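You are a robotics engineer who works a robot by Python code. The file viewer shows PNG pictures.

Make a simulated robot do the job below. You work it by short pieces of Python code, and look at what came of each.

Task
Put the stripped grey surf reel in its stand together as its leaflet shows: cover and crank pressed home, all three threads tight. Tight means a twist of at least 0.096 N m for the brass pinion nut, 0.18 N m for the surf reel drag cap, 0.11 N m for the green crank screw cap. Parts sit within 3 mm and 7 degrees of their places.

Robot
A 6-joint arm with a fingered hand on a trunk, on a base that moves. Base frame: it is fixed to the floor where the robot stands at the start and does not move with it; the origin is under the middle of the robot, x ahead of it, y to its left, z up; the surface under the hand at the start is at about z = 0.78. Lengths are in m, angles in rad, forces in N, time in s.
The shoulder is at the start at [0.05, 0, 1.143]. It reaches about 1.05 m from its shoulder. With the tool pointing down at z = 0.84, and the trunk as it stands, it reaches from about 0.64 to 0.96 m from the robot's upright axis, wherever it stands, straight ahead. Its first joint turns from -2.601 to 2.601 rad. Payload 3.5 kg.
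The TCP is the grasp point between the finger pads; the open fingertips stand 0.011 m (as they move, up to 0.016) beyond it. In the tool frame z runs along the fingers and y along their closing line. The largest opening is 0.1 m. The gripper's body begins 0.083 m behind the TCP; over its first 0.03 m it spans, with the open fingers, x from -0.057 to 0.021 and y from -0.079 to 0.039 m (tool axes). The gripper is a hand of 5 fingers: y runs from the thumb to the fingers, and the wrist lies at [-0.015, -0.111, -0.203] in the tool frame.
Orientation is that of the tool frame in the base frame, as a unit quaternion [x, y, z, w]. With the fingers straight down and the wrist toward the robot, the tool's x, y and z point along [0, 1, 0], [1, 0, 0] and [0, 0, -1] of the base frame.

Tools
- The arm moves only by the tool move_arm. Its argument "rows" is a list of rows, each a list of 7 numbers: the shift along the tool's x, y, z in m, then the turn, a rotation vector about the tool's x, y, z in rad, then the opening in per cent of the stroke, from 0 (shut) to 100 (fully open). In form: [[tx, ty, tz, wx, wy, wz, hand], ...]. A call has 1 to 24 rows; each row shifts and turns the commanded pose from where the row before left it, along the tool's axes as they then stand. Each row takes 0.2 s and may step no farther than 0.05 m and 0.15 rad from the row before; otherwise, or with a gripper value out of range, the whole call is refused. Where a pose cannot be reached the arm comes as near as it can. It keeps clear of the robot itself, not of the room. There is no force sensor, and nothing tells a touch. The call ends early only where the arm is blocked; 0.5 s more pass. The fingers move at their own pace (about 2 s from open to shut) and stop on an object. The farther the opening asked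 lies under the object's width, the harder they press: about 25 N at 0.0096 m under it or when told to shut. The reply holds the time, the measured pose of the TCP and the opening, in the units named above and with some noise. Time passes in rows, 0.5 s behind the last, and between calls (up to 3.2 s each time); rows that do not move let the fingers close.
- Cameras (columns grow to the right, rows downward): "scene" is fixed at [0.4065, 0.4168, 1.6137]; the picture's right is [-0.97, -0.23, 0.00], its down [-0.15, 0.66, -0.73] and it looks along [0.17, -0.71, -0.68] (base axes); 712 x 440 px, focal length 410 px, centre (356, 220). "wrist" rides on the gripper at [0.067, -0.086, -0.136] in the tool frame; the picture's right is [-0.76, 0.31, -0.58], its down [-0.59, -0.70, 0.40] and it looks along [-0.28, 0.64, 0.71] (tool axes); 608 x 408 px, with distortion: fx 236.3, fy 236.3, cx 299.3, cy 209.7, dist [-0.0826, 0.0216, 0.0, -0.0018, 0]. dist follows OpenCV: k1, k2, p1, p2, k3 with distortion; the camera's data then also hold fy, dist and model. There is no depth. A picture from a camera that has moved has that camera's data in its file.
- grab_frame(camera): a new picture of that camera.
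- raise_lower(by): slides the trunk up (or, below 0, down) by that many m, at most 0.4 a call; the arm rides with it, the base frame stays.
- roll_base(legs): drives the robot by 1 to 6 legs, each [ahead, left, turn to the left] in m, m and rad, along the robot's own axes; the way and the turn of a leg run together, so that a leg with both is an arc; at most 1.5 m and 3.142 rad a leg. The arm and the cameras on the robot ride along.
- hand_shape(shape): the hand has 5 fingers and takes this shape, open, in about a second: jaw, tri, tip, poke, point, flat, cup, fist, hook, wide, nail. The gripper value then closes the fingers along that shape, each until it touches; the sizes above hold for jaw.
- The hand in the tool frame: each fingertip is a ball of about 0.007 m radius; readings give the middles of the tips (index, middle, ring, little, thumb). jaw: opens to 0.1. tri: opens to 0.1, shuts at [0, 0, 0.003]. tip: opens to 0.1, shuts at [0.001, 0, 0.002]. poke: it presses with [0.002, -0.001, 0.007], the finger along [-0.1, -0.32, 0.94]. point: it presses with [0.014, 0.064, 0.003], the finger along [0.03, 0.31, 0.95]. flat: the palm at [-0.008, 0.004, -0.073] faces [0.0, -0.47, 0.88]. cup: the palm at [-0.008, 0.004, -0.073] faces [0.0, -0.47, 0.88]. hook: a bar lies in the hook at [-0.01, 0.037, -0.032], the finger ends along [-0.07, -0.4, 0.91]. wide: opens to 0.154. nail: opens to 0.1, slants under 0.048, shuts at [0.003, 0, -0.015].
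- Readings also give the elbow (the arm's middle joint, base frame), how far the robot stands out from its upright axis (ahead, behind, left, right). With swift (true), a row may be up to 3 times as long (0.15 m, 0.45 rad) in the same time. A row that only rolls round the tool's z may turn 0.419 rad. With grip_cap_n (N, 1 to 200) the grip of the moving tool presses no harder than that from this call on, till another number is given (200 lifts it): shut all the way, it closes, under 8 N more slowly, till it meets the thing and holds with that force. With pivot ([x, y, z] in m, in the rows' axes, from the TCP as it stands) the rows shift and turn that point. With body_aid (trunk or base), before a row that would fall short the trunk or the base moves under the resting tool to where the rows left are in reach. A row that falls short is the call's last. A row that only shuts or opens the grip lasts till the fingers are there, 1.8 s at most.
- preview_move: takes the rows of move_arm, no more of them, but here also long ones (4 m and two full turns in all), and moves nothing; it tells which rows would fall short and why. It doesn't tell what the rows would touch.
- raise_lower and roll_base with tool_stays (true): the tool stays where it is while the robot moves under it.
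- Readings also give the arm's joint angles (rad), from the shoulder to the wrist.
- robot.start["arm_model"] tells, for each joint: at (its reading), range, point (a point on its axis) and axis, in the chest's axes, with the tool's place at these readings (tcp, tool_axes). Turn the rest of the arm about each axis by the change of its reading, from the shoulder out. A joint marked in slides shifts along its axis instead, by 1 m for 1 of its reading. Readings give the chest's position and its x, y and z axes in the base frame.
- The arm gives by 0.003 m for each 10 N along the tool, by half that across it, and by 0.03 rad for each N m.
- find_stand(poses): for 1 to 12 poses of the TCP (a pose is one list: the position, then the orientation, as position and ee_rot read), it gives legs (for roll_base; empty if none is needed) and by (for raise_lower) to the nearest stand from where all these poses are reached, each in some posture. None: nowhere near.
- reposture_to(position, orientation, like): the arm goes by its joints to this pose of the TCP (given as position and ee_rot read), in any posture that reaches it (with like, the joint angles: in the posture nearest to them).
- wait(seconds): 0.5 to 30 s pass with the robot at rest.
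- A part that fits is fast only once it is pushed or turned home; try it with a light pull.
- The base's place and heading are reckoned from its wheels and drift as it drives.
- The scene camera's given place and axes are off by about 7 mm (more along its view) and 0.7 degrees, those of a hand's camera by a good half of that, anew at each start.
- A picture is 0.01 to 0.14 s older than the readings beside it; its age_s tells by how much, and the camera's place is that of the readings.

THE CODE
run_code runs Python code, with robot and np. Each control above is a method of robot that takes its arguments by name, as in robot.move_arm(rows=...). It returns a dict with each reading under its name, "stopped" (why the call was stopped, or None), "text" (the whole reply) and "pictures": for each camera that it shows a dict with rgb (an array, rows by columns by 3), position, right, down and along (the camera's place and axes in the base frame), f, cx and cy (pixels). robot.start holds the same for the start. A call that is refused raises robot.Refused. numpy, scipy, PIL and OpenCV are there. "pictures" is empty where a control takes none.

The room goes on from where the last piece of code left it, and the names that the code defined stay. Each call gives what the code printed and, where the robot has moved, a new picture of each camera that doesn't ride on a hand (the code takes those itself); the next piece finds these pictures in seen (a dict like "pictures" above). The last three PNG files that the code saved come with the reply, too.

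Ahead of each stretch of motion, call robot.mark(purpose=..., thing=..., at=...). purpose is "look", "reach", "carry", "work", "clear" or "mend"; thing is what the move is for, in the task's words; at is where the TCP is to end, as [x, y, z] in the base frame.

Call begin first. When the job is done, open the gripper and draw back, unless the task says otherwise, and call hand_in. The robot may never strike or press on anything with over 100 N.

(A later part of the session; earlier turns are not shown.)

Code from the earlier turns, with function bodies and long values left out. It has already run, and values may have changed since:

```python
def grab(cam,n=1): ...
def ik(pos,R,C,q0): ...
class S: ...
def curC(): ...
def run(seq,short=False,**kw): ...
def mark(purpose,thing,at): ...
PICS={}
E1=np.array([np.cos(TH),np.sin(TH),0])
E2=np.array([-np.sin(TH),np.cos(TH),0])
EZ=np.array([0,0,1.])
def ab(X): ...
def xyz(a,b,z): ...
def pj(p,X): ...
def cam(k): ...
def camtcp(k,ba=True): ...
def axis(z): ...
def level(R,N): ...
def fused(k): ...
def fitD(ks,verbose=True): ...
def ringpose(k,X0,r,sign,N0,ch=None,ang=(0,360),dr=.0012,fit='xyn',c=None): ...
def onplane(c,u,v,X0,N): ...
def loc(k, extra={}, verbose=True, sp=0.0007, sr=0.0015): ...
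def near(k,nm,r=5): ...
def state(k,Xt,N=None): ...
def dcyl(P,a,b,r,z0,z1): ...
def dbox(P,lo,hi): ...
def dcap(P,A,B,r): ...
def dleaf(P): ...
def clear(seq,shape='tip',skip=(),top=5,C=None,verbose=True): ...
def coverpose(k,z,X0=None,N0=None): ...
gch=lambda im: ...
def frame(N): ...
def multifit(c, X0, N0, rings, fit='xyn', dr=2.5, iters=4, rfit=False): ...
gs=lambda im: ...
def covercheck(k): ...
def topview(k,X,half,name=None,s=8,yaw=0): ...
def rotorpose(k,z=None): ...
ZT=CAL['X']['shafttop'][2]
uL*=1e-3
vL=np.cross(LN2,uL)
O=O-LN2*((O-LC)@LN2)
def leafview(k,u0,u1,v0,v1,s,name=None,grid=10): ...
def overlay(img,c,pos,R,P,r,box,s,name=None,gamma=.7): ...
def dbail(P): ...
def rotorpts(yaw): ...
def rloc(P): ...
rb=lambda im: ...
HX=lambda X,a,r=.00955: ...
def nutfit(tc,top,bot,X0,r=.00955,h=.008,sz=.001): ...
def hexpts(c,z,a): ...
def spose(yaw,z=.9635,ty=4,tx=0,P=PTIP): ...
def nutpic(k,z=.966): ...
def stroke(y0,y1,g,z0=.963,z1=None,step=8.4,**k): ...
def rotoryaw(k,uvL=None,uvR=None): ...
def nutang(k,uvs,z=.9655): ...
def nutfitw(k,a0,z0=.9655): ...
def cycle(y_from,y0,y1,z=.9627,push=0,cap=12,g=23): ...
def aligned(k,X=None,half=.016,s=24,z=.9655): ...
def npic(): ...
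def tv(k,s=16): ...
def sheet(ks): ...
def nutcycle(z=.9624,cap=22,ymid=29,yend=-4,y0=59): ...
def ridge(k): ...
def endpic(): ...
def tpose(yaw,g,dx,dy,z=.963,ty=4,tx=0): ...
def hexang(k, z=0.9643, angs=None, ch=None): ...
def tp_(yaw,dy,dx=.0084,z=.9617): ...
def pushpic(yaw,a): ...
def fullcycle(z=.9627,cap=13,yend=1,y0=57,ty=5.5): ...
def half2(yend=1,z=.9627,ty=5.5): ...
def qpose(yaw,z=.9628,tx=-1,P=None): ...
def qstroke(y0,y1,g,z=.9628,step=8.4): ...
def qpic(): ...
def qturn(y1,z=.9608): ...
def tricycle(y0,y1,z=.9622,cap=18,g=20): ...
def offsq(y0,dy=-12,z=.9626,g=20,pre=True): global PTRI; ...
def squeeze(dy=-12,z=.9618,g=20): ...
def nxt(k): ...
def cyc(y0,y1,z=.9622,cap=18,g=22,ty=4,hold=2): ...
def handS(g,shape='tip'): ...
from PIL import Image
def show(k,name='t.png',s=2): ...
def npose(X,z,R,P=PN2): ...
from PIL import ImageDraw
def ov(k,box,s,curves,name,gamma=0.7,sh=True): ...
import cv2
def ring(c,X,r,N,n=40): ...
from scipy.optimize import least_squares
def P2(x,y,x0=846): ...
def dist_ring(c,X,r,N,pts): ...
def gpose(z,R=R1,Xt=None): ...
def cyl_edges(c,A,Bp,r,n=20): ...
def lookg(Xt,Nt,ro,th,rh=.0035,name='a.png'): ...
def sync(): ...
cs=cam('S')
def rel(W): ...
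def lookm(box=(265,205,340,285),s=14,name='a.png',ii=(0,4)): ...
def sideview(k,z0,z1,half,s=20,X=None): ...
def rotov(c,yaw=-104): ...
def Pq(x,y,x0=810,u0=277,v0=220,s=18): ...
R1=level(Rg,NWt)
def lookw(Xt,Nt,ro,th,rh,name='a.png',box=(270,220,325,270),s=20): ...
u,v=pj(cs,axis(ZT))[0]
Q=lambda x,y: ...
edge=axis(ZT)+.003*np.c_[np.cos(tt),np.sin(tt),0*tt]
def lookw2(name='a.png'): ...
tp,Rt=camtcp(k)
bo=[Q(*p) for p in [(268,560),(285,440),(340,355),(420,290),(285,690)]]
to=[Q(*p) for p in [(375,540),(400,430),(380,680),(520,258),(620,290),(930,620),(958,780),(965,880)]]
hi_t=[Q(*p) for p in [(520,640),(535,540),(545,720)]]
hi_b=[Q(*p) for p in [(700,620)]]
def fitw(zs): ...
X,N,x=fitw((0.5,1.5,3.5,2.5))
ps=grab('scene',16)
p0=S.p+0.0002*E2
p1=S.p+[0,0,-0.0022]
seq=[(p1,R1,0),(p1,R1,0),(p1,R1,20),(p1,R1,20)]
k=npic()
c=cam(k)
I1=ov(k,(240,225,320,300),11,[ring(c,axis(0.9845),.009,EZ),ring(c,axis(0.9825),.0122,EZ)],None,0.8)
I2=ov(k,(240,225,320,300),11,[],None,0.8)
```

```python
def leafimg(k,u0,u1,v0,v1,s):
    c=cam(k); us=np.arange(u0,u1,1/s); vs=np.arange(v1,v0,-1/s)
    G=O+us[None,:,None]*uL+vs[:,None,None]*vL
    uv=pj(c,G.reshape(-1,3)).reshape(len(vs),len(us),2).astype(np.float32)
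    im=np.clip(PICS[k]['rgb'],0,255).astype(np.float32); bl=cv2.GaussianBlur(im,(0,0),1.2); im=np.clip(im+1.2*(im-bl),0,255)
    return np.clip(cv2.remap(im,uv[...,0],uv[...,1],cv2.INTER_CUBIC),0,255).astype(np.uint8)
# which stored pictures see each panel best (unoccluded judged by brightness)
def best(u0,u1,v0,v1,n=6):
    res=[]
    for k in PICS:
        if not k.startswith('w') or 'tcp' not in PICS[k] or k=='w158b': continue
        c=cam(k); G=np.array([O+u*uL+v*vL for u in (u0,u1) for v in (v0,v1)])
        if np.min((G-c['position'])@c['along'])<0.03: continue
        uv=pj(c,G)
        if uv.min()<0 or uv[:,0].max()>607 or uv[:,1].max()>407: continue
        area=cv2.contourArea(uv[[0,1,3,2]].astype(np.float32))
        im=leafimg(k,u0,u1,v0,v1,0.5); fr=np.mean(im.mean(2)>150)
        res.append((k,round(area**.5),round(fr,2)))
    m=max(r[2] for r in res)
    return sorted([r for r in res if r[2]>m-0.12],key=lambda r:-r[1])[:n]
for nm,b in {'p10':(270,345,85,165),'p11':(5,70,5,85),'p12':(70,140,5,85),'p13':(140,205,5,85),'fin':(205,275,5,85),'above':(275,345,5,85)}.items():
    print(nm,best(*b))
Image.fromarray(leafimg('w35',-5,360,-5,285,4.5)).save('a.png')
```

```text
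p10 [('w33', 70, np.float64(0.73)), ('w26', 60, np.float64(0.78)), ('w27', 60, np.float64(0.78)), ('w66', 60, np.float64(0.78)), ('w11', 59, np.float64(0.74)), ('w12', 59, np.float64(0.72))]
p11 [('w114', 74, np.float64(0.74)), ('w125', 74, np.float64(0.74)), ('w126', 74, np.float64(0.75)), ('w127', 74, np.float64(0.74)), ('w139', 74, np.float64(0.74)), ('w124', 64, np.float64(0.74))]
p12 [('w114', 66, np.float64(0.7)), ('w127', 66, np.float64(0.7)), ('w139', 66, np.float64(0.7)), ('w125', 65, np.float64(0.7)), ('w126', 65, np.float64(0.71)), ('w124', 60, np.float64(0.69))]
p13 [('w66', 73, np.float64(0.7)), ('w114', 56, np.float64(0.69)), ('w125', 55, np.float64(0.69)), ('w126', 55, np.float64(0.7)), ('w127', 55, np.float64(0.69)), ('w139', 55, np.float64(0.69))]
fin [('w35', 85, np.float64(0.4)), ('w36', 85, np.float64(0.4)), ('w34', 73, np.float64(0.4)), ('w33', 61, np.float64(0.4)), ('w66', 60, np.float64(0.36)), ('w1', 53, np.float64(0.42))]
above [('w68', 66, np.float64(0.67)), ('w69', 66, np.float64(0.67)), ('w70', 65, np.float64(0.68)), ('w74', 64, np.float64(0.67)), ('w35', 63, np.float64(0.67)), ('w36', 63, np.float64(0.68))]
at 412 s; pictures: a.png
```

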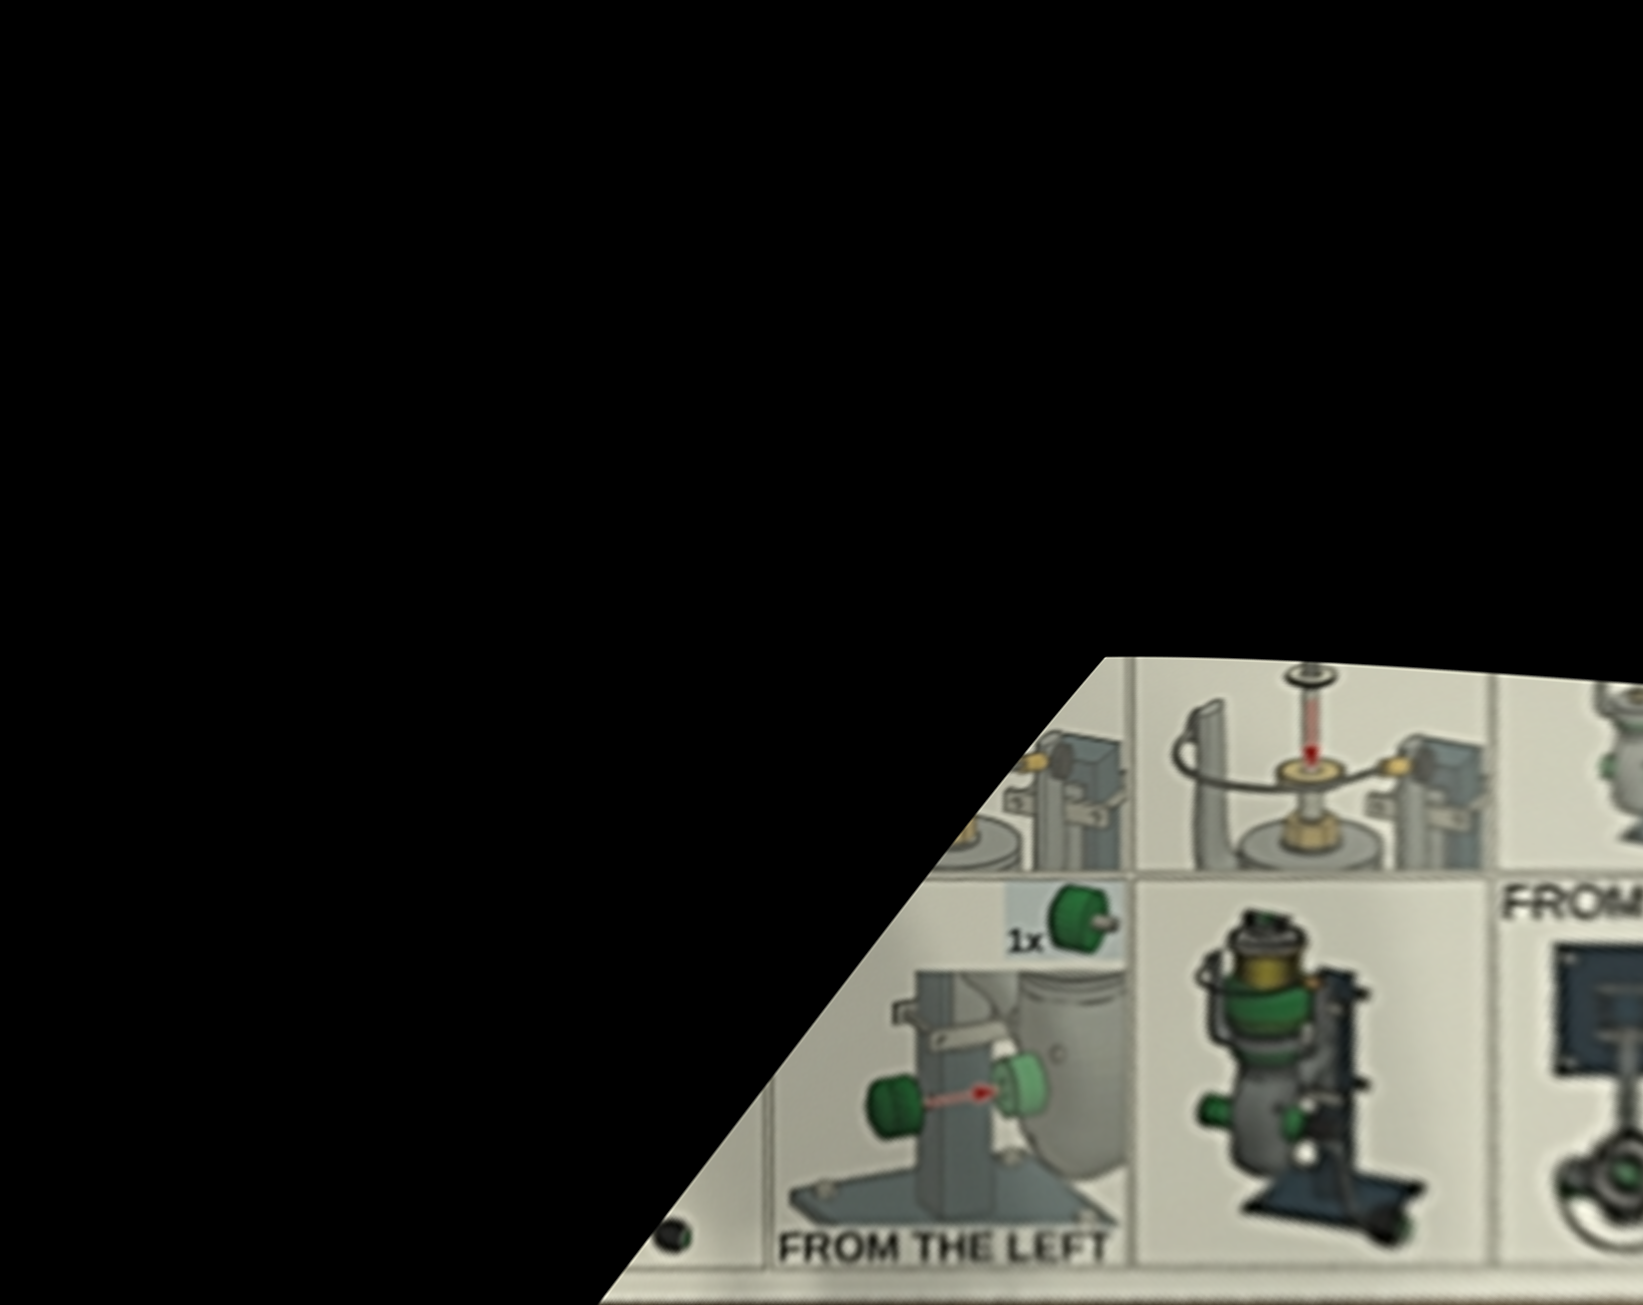

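```python
def lav(ks,*b): return np.mean([leafimg(k,*b).astype(float) for k in ks],0).astype(np.uint8)
A=np.hstack([lav(['w33'],325,410,90,180,7.5),lav(['w114','w125','w126','w127','w139'],5,90,3,93,7.5),lav(['w114','w127','w139'],85,170,3,93,7.5)])
Image.fromarray(A).save('a.png')
A=np.hstack([lav(['w35','w36'],245,330,3,93,10),lav(['w35','w36'],325,410,3,93,10)])
Image.fromarray(A).save('b.png')
```

```text
at 412 s; pictures: a.png, b.png
```

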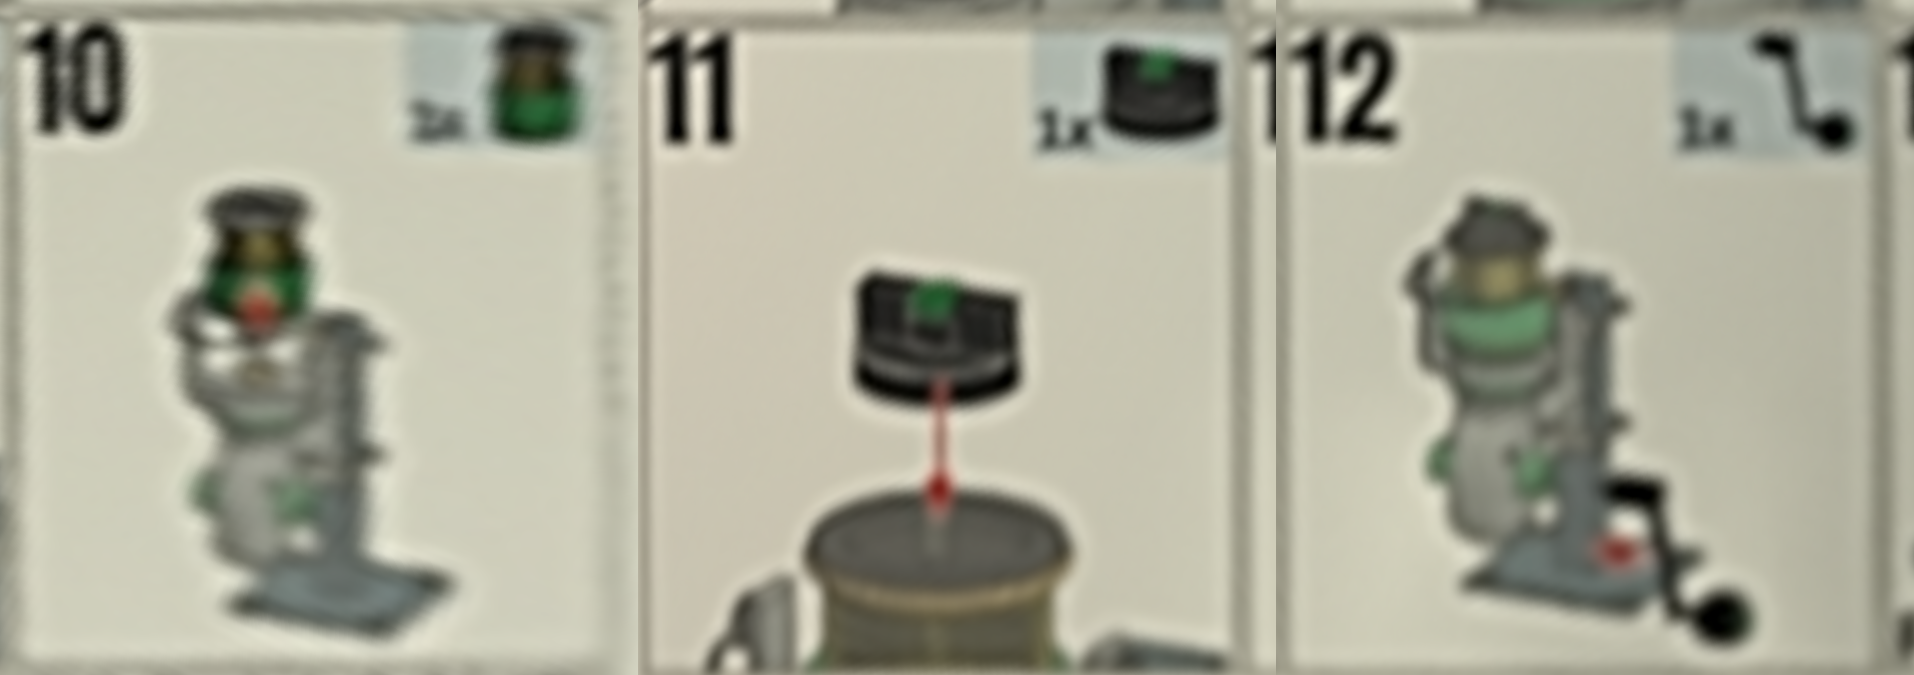

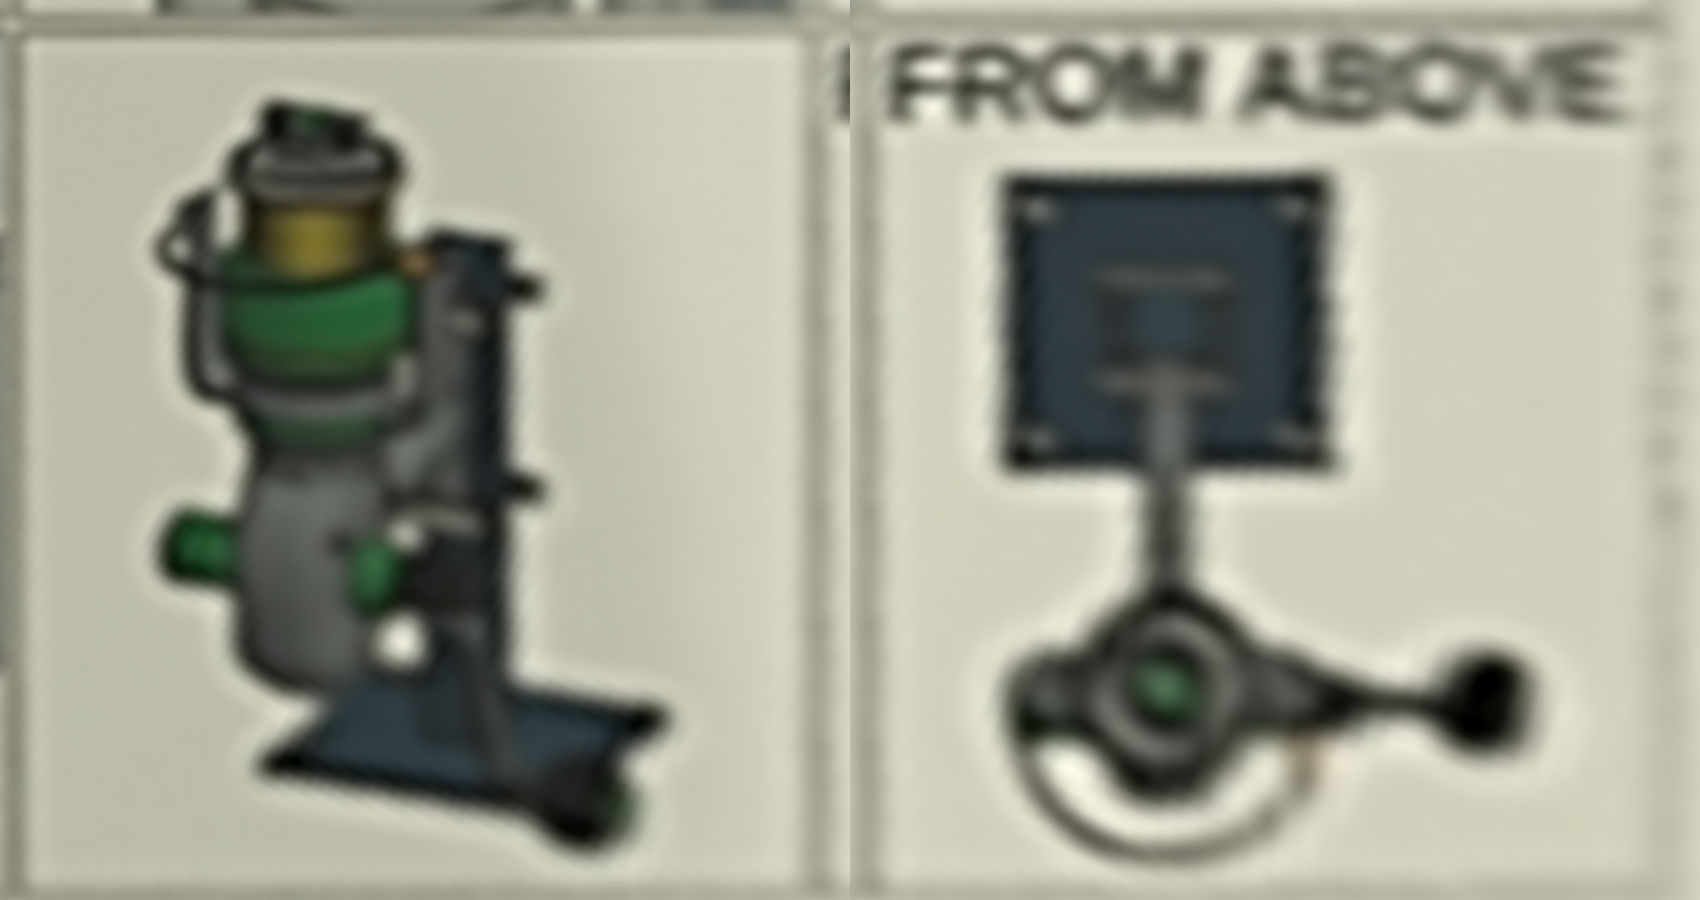

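```python
Xs=xyz(0.812,-0.84,0.815); Xd=xyz(0.955,-0.78,0.79)
def views(X,maxd=0.5,marg=15):
    out=[]
    for k in PICS:
        if not k.startswith('w') or 'tcp' not in PICS[k] or k=='w158b': continue
        c=cam(k)
        if (X-c['position'])@c['along']<0.05: continue
        uv=pj(c,X)[0]; d=np.linalg.norm(X-c['position'])
        if marg<uv[0]<608-marg and marg<uv[1]<408-marg and d<maxd: out.append((k,round(d,3),int(uv[0]),int(uv[1])))
    return sorted(out,key=lambda r:r[1])
print(views(Xs)[:25]); print(views(Xd,0.6)[:25])
def tile(ks,X,half,s,name,ncol=4,curves=None,gamma=0.7):
    ims=[]
    for k in ks:
        c=cam(k); uv=pj(c,X)[0]; u,v=int(uv[0]),int(uv[1])
        I=ov(k if k!='S' else PICS['sc171'],(u-half,v-half,u+half,v+half),s,curves(c) if curves else [],None,gamma)
        ImageDraw.Draw(I).text((3,3),'%s %d %d'%(k,u-half,v-half),fill='white'); ims.append(np.array(I))
    while len(ims)%ncol: ims.append(ims[0]*0)
    Image.fromarray(np.vstack([np.hstack(ims[i:i+ncol]) for i in range(0,len(ims),ncol)])).save(name)
tile([v[0] for v in views(Xs)[:12]],Xs,40,5.5,'a.png')
tile([v[0] for v in views(Xd,0.6)[:12]],Xd,25,9,'b.png')
```

```text
[('w30', np.float64(0.335), 228, 54), ('w31', np.float64(0.335), 229, 55), ('w22', np.float64(0.345), 456, 162), ('w32', np.float64(0.351), 223, 76), ('w23', np.float64(0.358), 436, 181), ('w21', np.float64(0.361), 433, 182), ('w29', np.float64(0.374), 188, 78), ('w15', np.float64(0.488), 399, 81), ('w14', np.float64(0.489), 399, 82), ('w16', np.float64(0.498), 390, 98)]
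[('w22', np.float64(0.366), 347, 113), ('w23', np.float64(0.382), 336, 133), ('w21', np.float64(0.385), 335, 135), ('w15', np.float64(0.59), 343, 54), ('w14', np.float64(0.591), 342, 55), ('w16', np.float64(0.599), 337, 70)]
at 412 s; pictures: a.png, b.png
```

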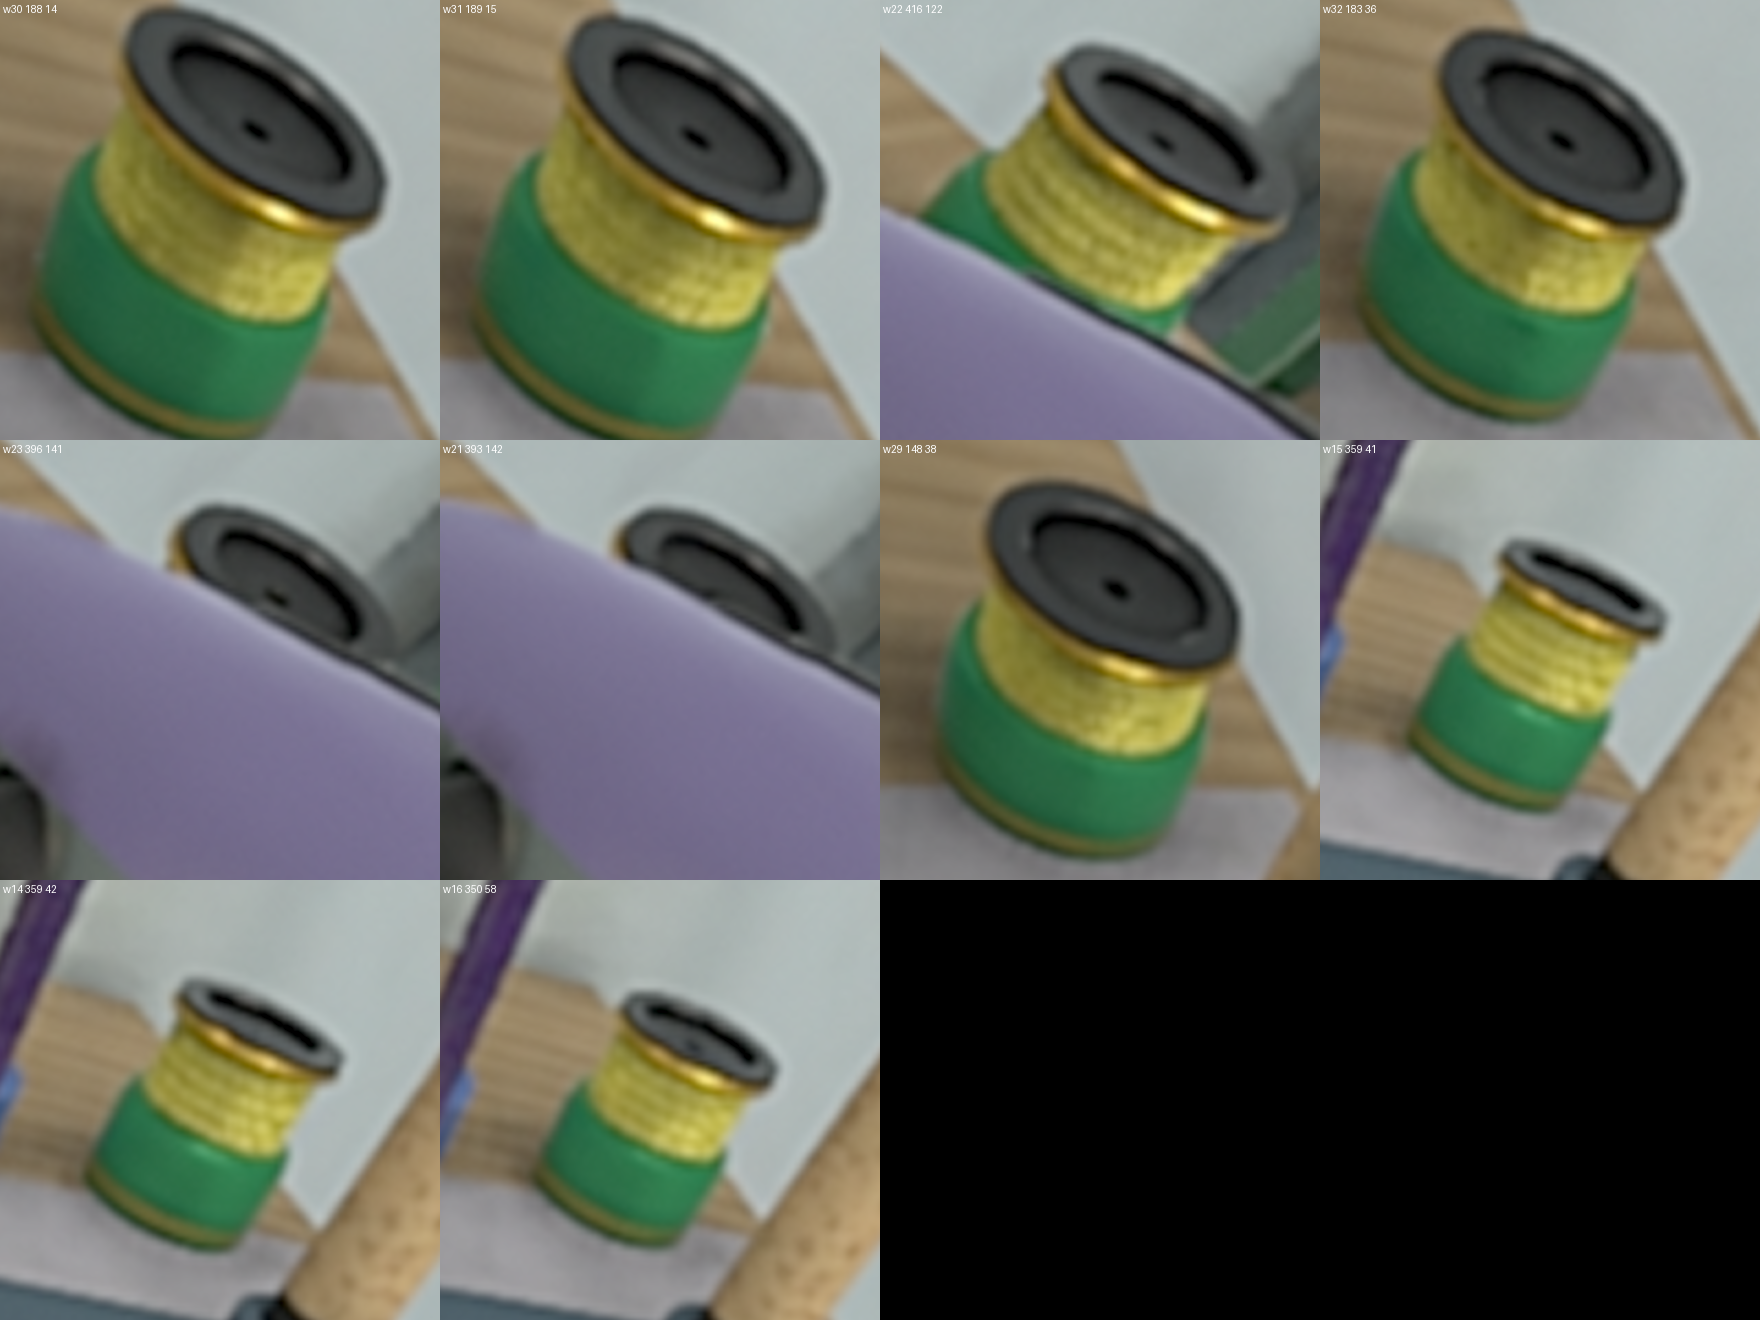

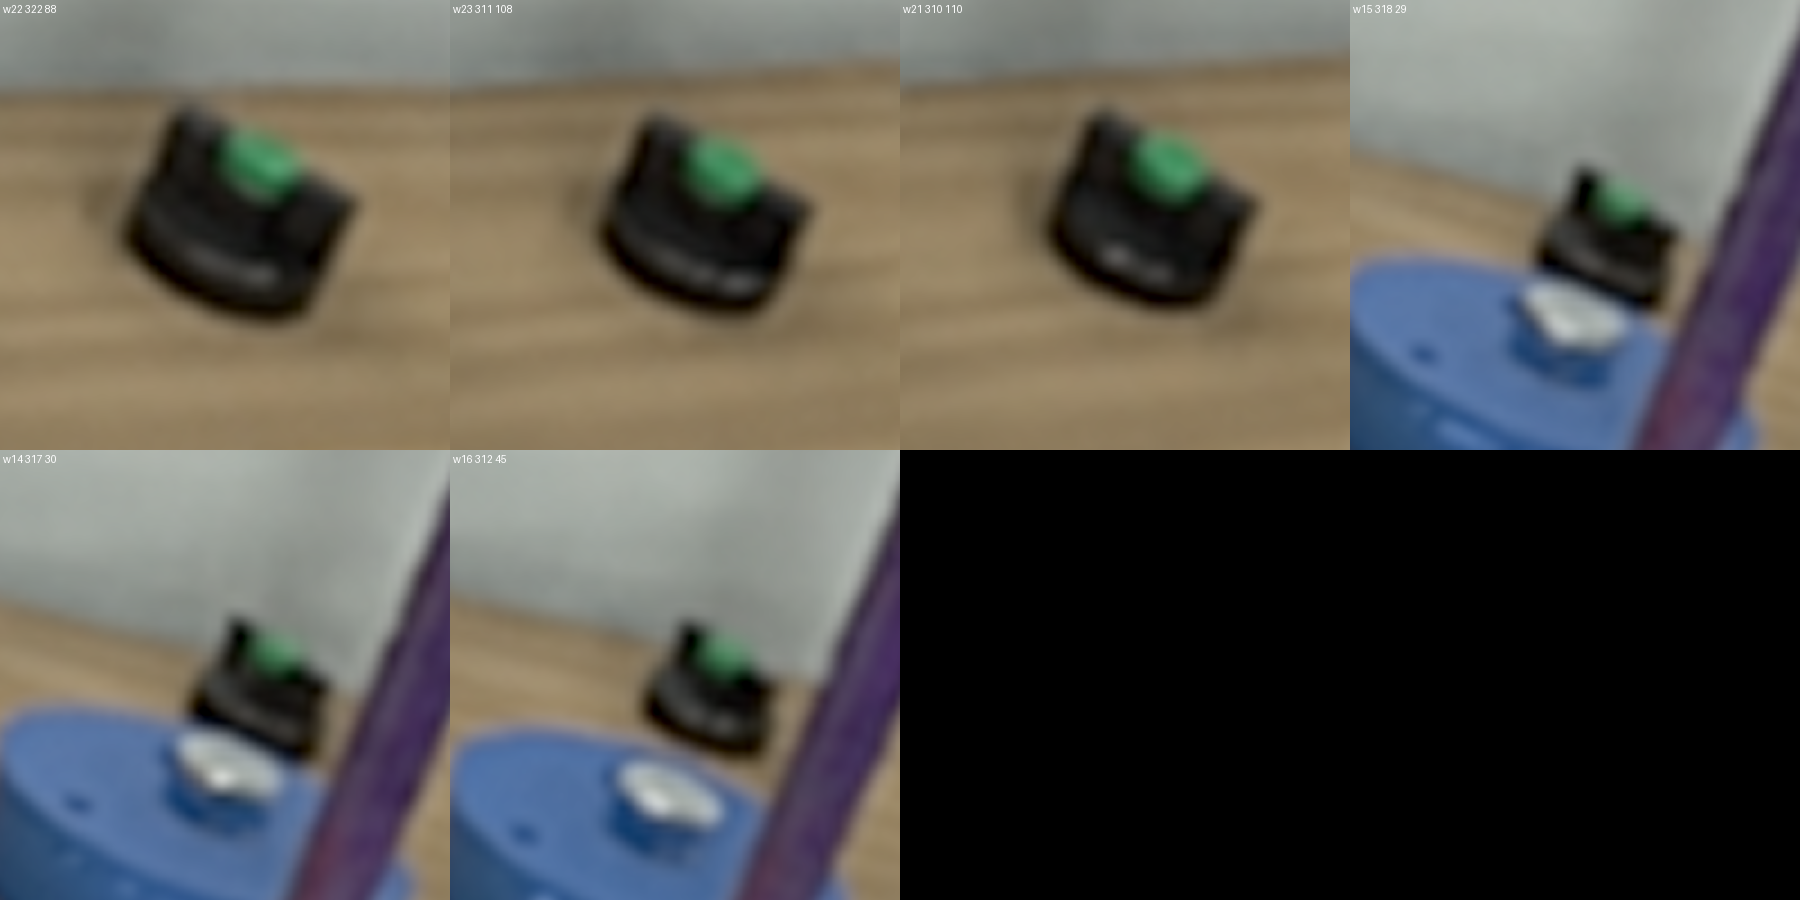

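```python
def T_(x,y,col,row,u0,v0,s,W): return (u0+(x-col*W-s/2+.5)/s, v0+(y-row*W-s/2+.5)/s)
sp={'w30':T_(256,130,0,0,188,14,5.5,440),'w31':T_(696,139,1,0,189,15,5.5,440),'w22':T_(1162,142,2,0,416,122,5.5,440),'w32':T_(1561,141,3,0,183,36,5.5,440),'w23':T_(276,598,0,1,396,141,5.5,440),'w29':T_(1116,589,2,1,148,38,5.5,440),'w16':T_(692,1046,1,2,350,58,5.5,440)}
dc={'w22':T_(261,160,0,0,322,88,9,450),'w23':T_(724,166,1,0,311,108,9,450),'w21':T_(1172,161,2,0,310,110,9,450),'w15':T_(1622,202,3,0,318,29,9,450),'w16':T_(727,653,1,1,312,45,9,450),'w151':(1231/3-.33,923/3-.33)}
def tri2(ob,X0):
    f=lambda x: np.concatenate([pj(cam(k),x)[0]-np.array(uv) for k,uv in ob.items()])
    s=least_squares(f,X0,x_scale=1e-3); print(np.round(s.x,4),'ab',np.round(ab(s.x),4),{k:np.round(e,1) for k,e in zip(ob,s.fun.reshape(-1,2))}); return s.x
XSP=tri2(sp,Xs); XDC=tri2(dc,Xd)
def spoolcurves(c,X=XSP): 
    return [ring(c,[X[0],X[1],0.780],.029,EZ),ring(c,[X[0],X[1],X[2]+0.005],.027,EZ),ring(c,[X[0],X[1],X[2]+0.005],.019,EZ),ring(c,X,.003,EZ,8)]
tile(['w30','w29','w22','w16','w151','w120','w66','w173'],np.array([XSP[0],XSP[1],0.81]),44,5.5,'a.png',curves=spoolcurves)
tile(['w22','w21','w16','w151','w120','w173','w33','w29'],XDC-[0,0,.01],20,12,'b.png',curves=lambda c:[ring(c,[XDC[0],XDC[1],0.78],.0165,EZ),ring(c,XDC,.006,EZ,12)])
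```

```text
[ 0.5871 -1.0113  0.8353] ab [ 0.8143 -0.8392  0.8353] {'w30': array([-0.6, -0. ]), 'w31': array([-0.6, -0.9]), 'w22': array([0.4, 0.7]), 'w32': array([1.6, 0.1]), 'w23': array([-0.7,  0.2]), 'w29': array([0.5, 0. ]), 'w16': array([-0.3, -0.1])}
[ 0.7439 -1.0007  0.797 ] ab [ 0.9639 -0.791   0.797 ] {'w22': array([0.9, 0.1]), 'w23': array([-0.2,  0. ]), 'w21': array([-0.5,  0.2]), 'w15': array([0.2, 0.1]), 'w16': array([ 0.1, -0.2]), 'w151': array([-0.3, -0.8])}
at 412 s; pictures: a.png, b.png
```

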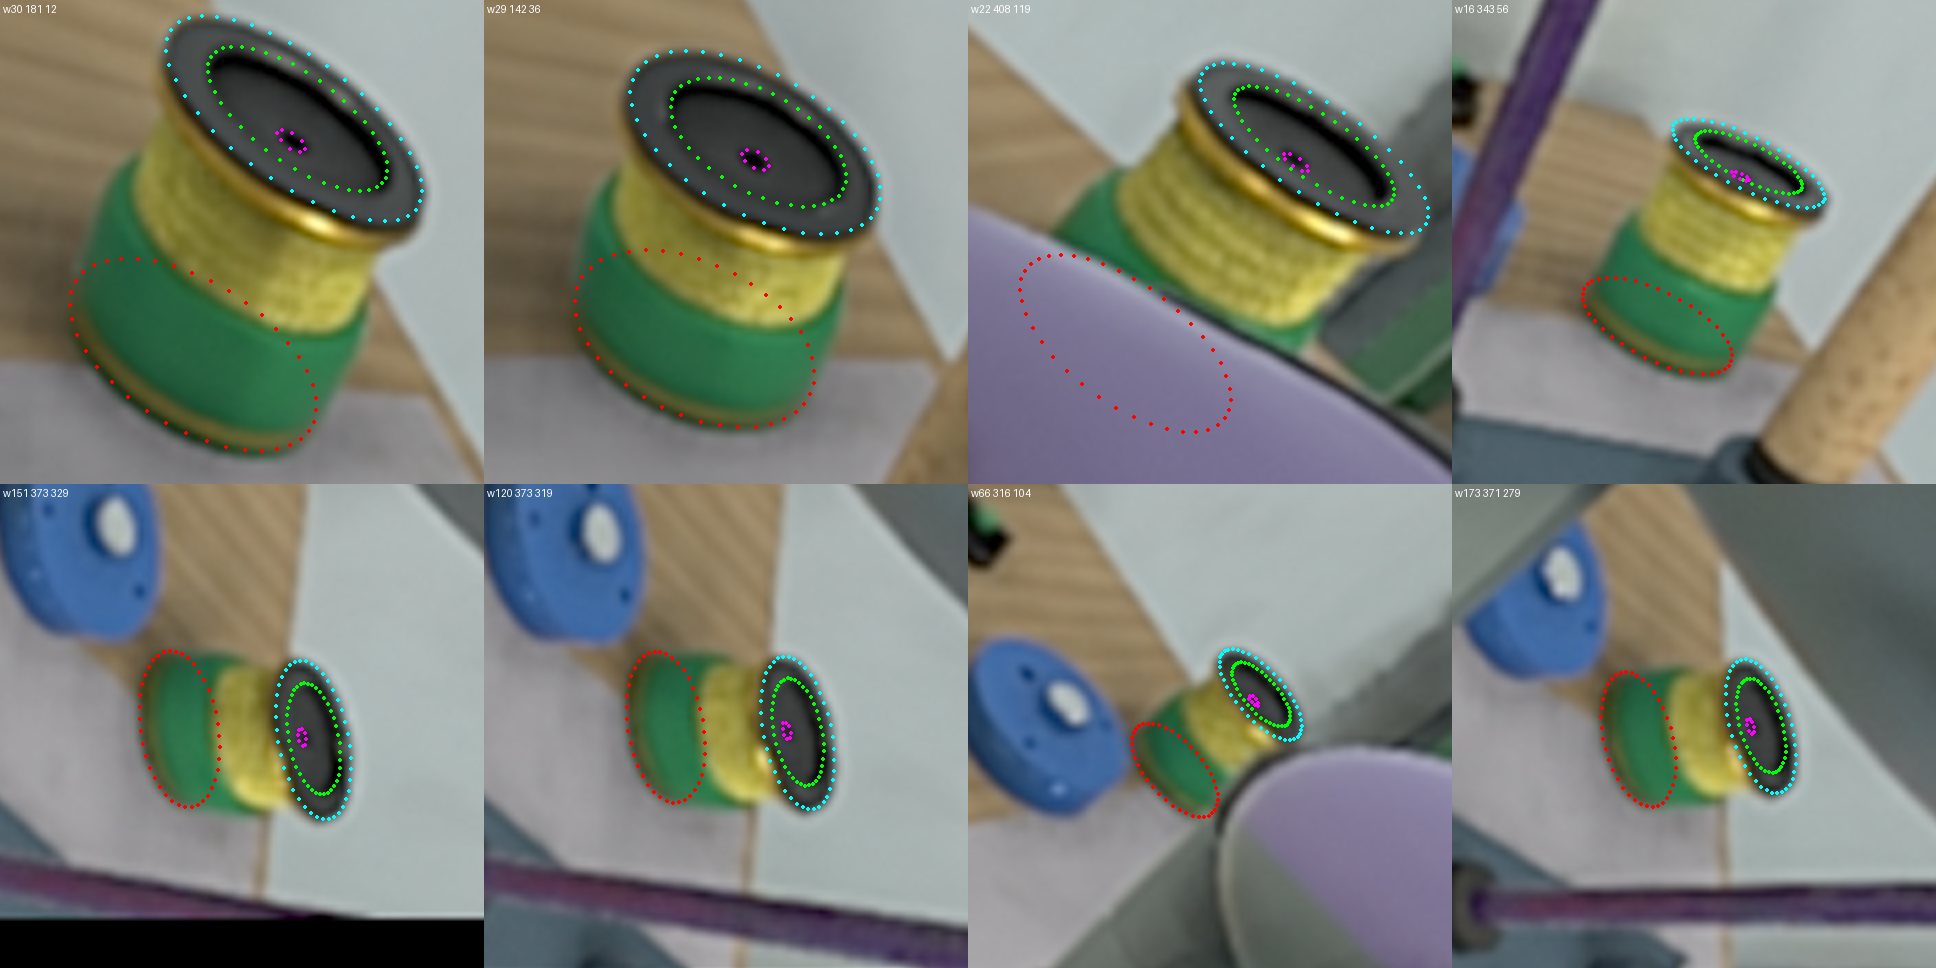

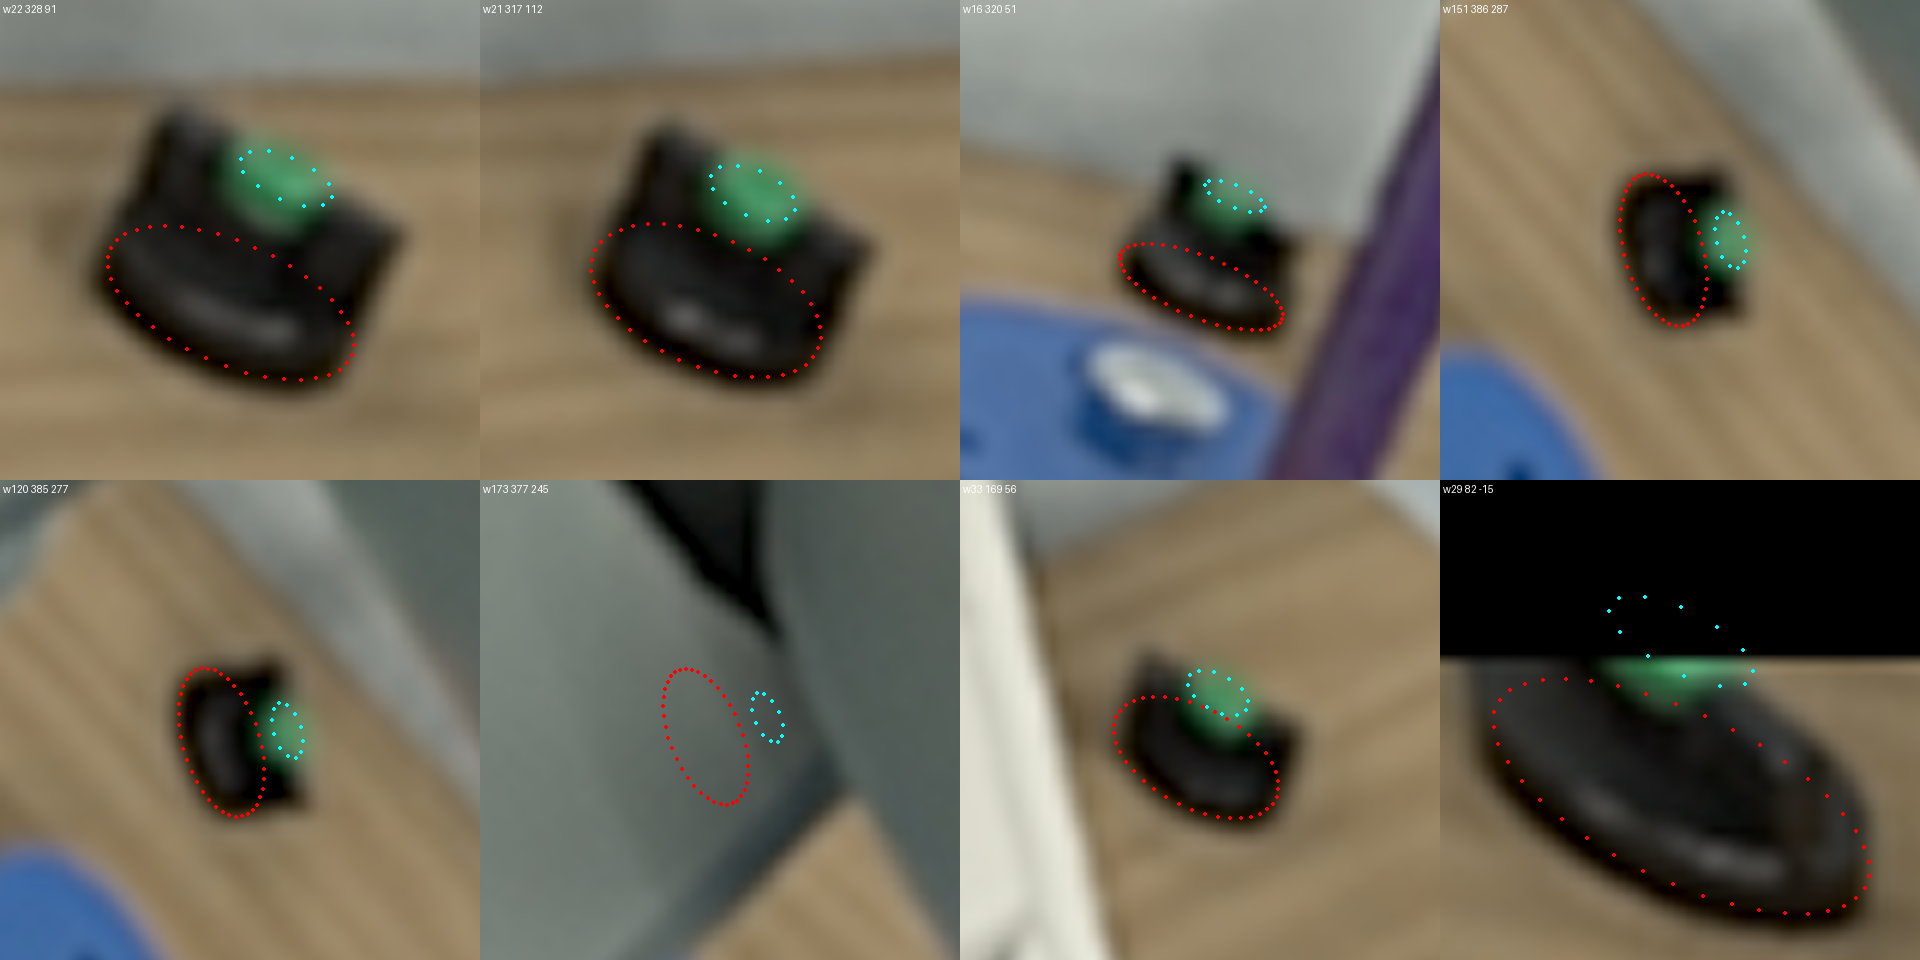

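```python
print(curC())
am=robot.start['arm_model']
for j in am['joints'] if isinstance(am,dict) and 'joints' in am else [am]: print(j)
print({k:v for k,v in am.items() if k!='joints'} if 'joints' in am else '')
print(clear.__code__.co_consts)
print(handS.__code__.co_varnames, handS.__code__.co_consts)
for nm,P_,r_ in handS(50,'tri') if True else []: print(nm,np.round(P_,3).tolist() if len(P_)<8 else (len(P_),np.round(P_[0],3),np.round(P_[-1],3)),r_)
```

```text
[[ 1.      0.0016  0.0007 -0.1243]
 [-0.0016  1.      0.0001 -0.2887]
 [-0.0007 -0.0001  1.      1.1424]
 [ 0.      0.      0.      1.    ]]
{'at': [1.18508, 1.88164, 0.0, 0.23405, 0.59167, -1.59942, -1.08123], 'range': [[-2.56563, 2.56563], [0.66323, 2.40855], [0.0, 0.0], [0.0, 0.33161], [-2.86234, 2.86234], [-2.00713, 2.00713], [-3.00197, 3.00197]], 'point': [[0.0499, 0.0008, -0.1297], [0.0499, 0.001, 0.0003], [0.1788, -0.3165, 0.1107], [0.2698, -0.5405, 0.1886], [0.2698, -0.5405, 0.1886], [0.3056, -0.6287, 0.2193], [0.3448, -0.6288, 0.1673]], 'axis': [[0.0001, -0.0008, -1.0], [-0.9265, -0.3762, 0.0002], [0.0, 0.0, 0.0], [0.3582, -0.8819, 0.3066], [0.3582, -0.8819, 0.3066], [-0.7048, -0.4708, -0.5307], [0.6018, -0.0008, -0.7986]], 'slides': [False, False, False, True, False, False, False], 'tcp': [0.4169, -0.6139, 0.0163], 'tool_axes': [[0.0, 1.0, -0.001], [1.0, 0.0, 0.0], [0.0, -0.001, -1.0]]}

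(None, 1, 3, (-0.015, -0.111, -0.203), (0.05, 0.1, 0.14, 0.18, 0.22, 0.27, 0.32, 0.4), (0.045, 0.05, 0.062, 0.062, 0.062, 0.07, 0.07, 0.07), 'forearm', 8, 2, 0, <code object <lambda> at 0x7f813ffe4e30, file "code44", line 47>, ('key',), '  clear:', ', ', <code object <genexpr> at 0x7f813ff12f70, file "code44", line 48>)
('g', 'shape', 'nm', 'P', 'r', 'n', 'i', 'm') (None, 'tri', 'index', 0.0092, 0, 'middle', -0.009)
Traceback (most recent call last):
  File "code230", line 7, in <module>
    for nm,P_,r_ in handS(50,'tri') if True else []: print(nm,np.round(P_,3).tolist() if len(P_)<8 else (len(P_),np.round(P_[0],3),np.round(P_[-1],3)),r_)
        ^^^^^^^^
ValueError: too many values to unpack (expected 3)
at 412 s; pictures: none, as the robot has not moved
```

```python
for it in handS(50,'tri'): print([np.round(x,3).tolist() if not isinstance(x,str) else x for x in it])
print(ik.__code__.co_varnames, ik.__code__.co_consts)
print(clear([(S.p,S.R,S.g)],'nail',verbose=False))
```

```text
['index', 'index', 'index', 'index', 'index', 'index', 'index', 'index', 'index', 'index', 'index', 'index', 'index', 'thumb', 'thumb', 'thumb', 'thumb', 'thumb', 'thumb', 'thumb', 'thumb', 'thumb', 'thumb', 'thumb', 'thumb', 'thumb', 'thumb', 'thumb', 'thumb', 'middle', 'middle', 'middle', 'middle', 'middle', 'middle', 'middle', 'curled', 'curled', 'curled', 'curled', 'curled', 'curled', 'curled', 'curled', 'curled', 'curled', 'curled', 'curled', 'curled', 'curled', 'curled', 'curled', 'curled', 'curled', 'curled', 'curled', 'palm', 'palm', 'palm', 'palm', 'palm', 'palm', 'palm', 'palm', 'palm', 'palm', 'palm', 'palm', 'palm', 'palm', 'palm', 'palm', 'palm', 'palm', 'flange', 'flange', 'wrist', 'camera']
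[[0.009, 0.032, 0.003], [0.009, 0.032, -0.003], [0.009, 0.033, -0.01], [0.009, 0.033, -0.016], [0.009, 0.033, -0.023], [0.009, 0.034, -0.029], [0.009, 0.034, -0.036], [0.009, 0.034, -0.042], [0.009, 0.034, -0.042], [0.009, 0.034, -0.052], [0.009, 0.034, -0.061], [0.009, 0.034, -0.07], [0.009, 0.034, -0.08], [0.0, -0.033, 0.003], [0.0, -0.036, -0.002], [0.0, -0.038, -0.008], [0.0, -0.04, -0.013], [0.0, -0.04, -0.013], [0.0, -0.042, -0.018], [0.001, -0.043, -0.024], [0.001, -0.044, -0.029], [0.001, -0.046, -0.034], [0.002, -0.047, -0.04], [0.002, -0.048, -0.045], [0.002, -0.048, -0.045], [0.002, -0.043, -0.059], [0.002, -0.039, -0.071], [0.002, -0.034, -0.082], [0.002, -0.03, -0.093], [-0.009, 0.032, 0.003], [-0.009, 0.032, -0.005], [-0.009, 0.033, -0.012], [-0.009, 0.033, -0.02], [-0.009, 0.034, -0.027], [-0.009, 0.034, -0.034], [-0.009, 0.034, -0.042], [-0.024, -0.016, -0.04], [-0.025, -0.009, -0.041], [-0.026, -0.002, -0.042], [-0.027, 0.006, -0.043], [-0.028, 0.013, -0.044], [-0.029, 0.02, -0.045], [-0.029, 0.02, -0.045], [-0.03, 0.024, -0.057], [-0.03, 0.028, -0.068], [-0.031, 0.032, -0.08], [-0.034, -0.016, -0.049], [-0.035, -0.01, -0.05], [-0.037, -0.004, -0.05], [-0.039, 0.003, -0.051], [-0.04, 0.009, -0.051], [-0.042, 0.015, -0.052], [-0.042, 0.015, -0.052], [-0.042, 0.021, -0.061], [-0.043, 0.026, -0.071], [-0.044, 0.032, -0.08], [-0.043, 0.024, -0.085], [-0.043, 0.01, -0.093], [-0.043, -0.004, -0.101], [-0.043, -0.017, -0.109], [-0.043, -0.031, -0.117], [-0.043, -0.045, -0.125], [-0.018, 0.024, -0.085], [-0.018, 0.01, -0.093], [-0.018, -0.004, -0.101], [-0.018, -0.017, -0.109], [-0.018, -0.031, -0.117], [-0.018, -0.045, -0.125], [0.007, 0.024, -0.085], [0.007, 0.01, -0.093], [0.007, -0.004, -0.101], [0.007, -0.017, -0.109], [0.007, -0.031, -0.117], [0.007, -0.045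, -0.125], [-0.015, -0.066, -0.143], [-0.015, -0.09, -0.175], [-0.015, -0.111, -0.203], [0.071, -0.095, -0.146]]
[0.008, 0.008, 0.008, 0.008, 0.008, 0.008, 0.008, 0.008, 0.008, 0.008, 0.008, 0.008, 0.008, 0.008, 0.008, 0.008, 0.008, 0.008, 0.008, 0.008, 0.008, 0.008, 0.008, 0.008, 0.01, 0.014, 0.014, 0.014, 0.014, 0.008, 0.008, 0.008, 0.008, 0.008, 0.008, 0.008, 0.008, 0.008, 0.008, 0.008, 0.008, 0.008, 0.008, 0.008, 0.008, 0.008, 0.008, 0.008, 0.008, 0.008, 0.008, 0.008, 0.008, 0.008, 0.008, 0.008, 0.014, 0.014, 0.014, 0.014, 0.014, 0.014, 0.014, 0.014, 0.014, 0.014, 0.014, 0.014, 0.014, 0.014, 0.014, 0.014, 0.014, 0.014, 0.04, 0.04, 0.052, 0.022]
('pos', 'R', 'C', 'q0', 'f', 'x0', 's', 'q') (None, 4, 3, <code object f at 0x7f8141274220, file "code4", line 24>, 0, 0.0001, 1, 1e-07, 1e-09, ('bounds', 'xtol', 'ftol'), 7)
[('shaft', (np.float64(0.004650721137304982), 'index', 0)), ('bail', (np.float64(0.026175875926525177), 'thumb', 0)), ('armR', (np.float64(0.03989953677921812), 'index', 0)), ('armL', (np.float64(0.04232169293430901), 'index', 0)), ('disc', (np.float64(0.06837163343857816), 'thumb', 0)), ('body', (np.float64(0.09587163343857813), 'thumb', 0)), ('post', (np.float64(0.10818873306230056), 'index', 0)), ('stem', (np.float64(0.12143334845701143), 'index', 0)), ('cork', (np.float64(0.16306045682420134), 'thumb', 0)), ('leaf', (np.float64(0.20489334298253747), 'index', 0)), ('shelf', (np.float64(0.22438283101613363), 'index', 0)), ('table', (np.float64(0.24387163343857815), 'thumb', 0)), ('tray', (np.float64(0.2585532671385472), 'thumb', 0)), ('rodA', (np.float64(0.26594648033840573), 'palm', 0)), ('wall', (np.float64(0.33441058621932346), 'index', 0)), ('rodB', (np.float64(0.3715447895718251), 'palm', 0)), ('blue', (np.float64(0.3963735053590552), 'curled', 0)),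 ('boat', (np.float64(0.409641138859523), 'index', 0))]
at 412 s; pictures: none, as the robot has not moved
```

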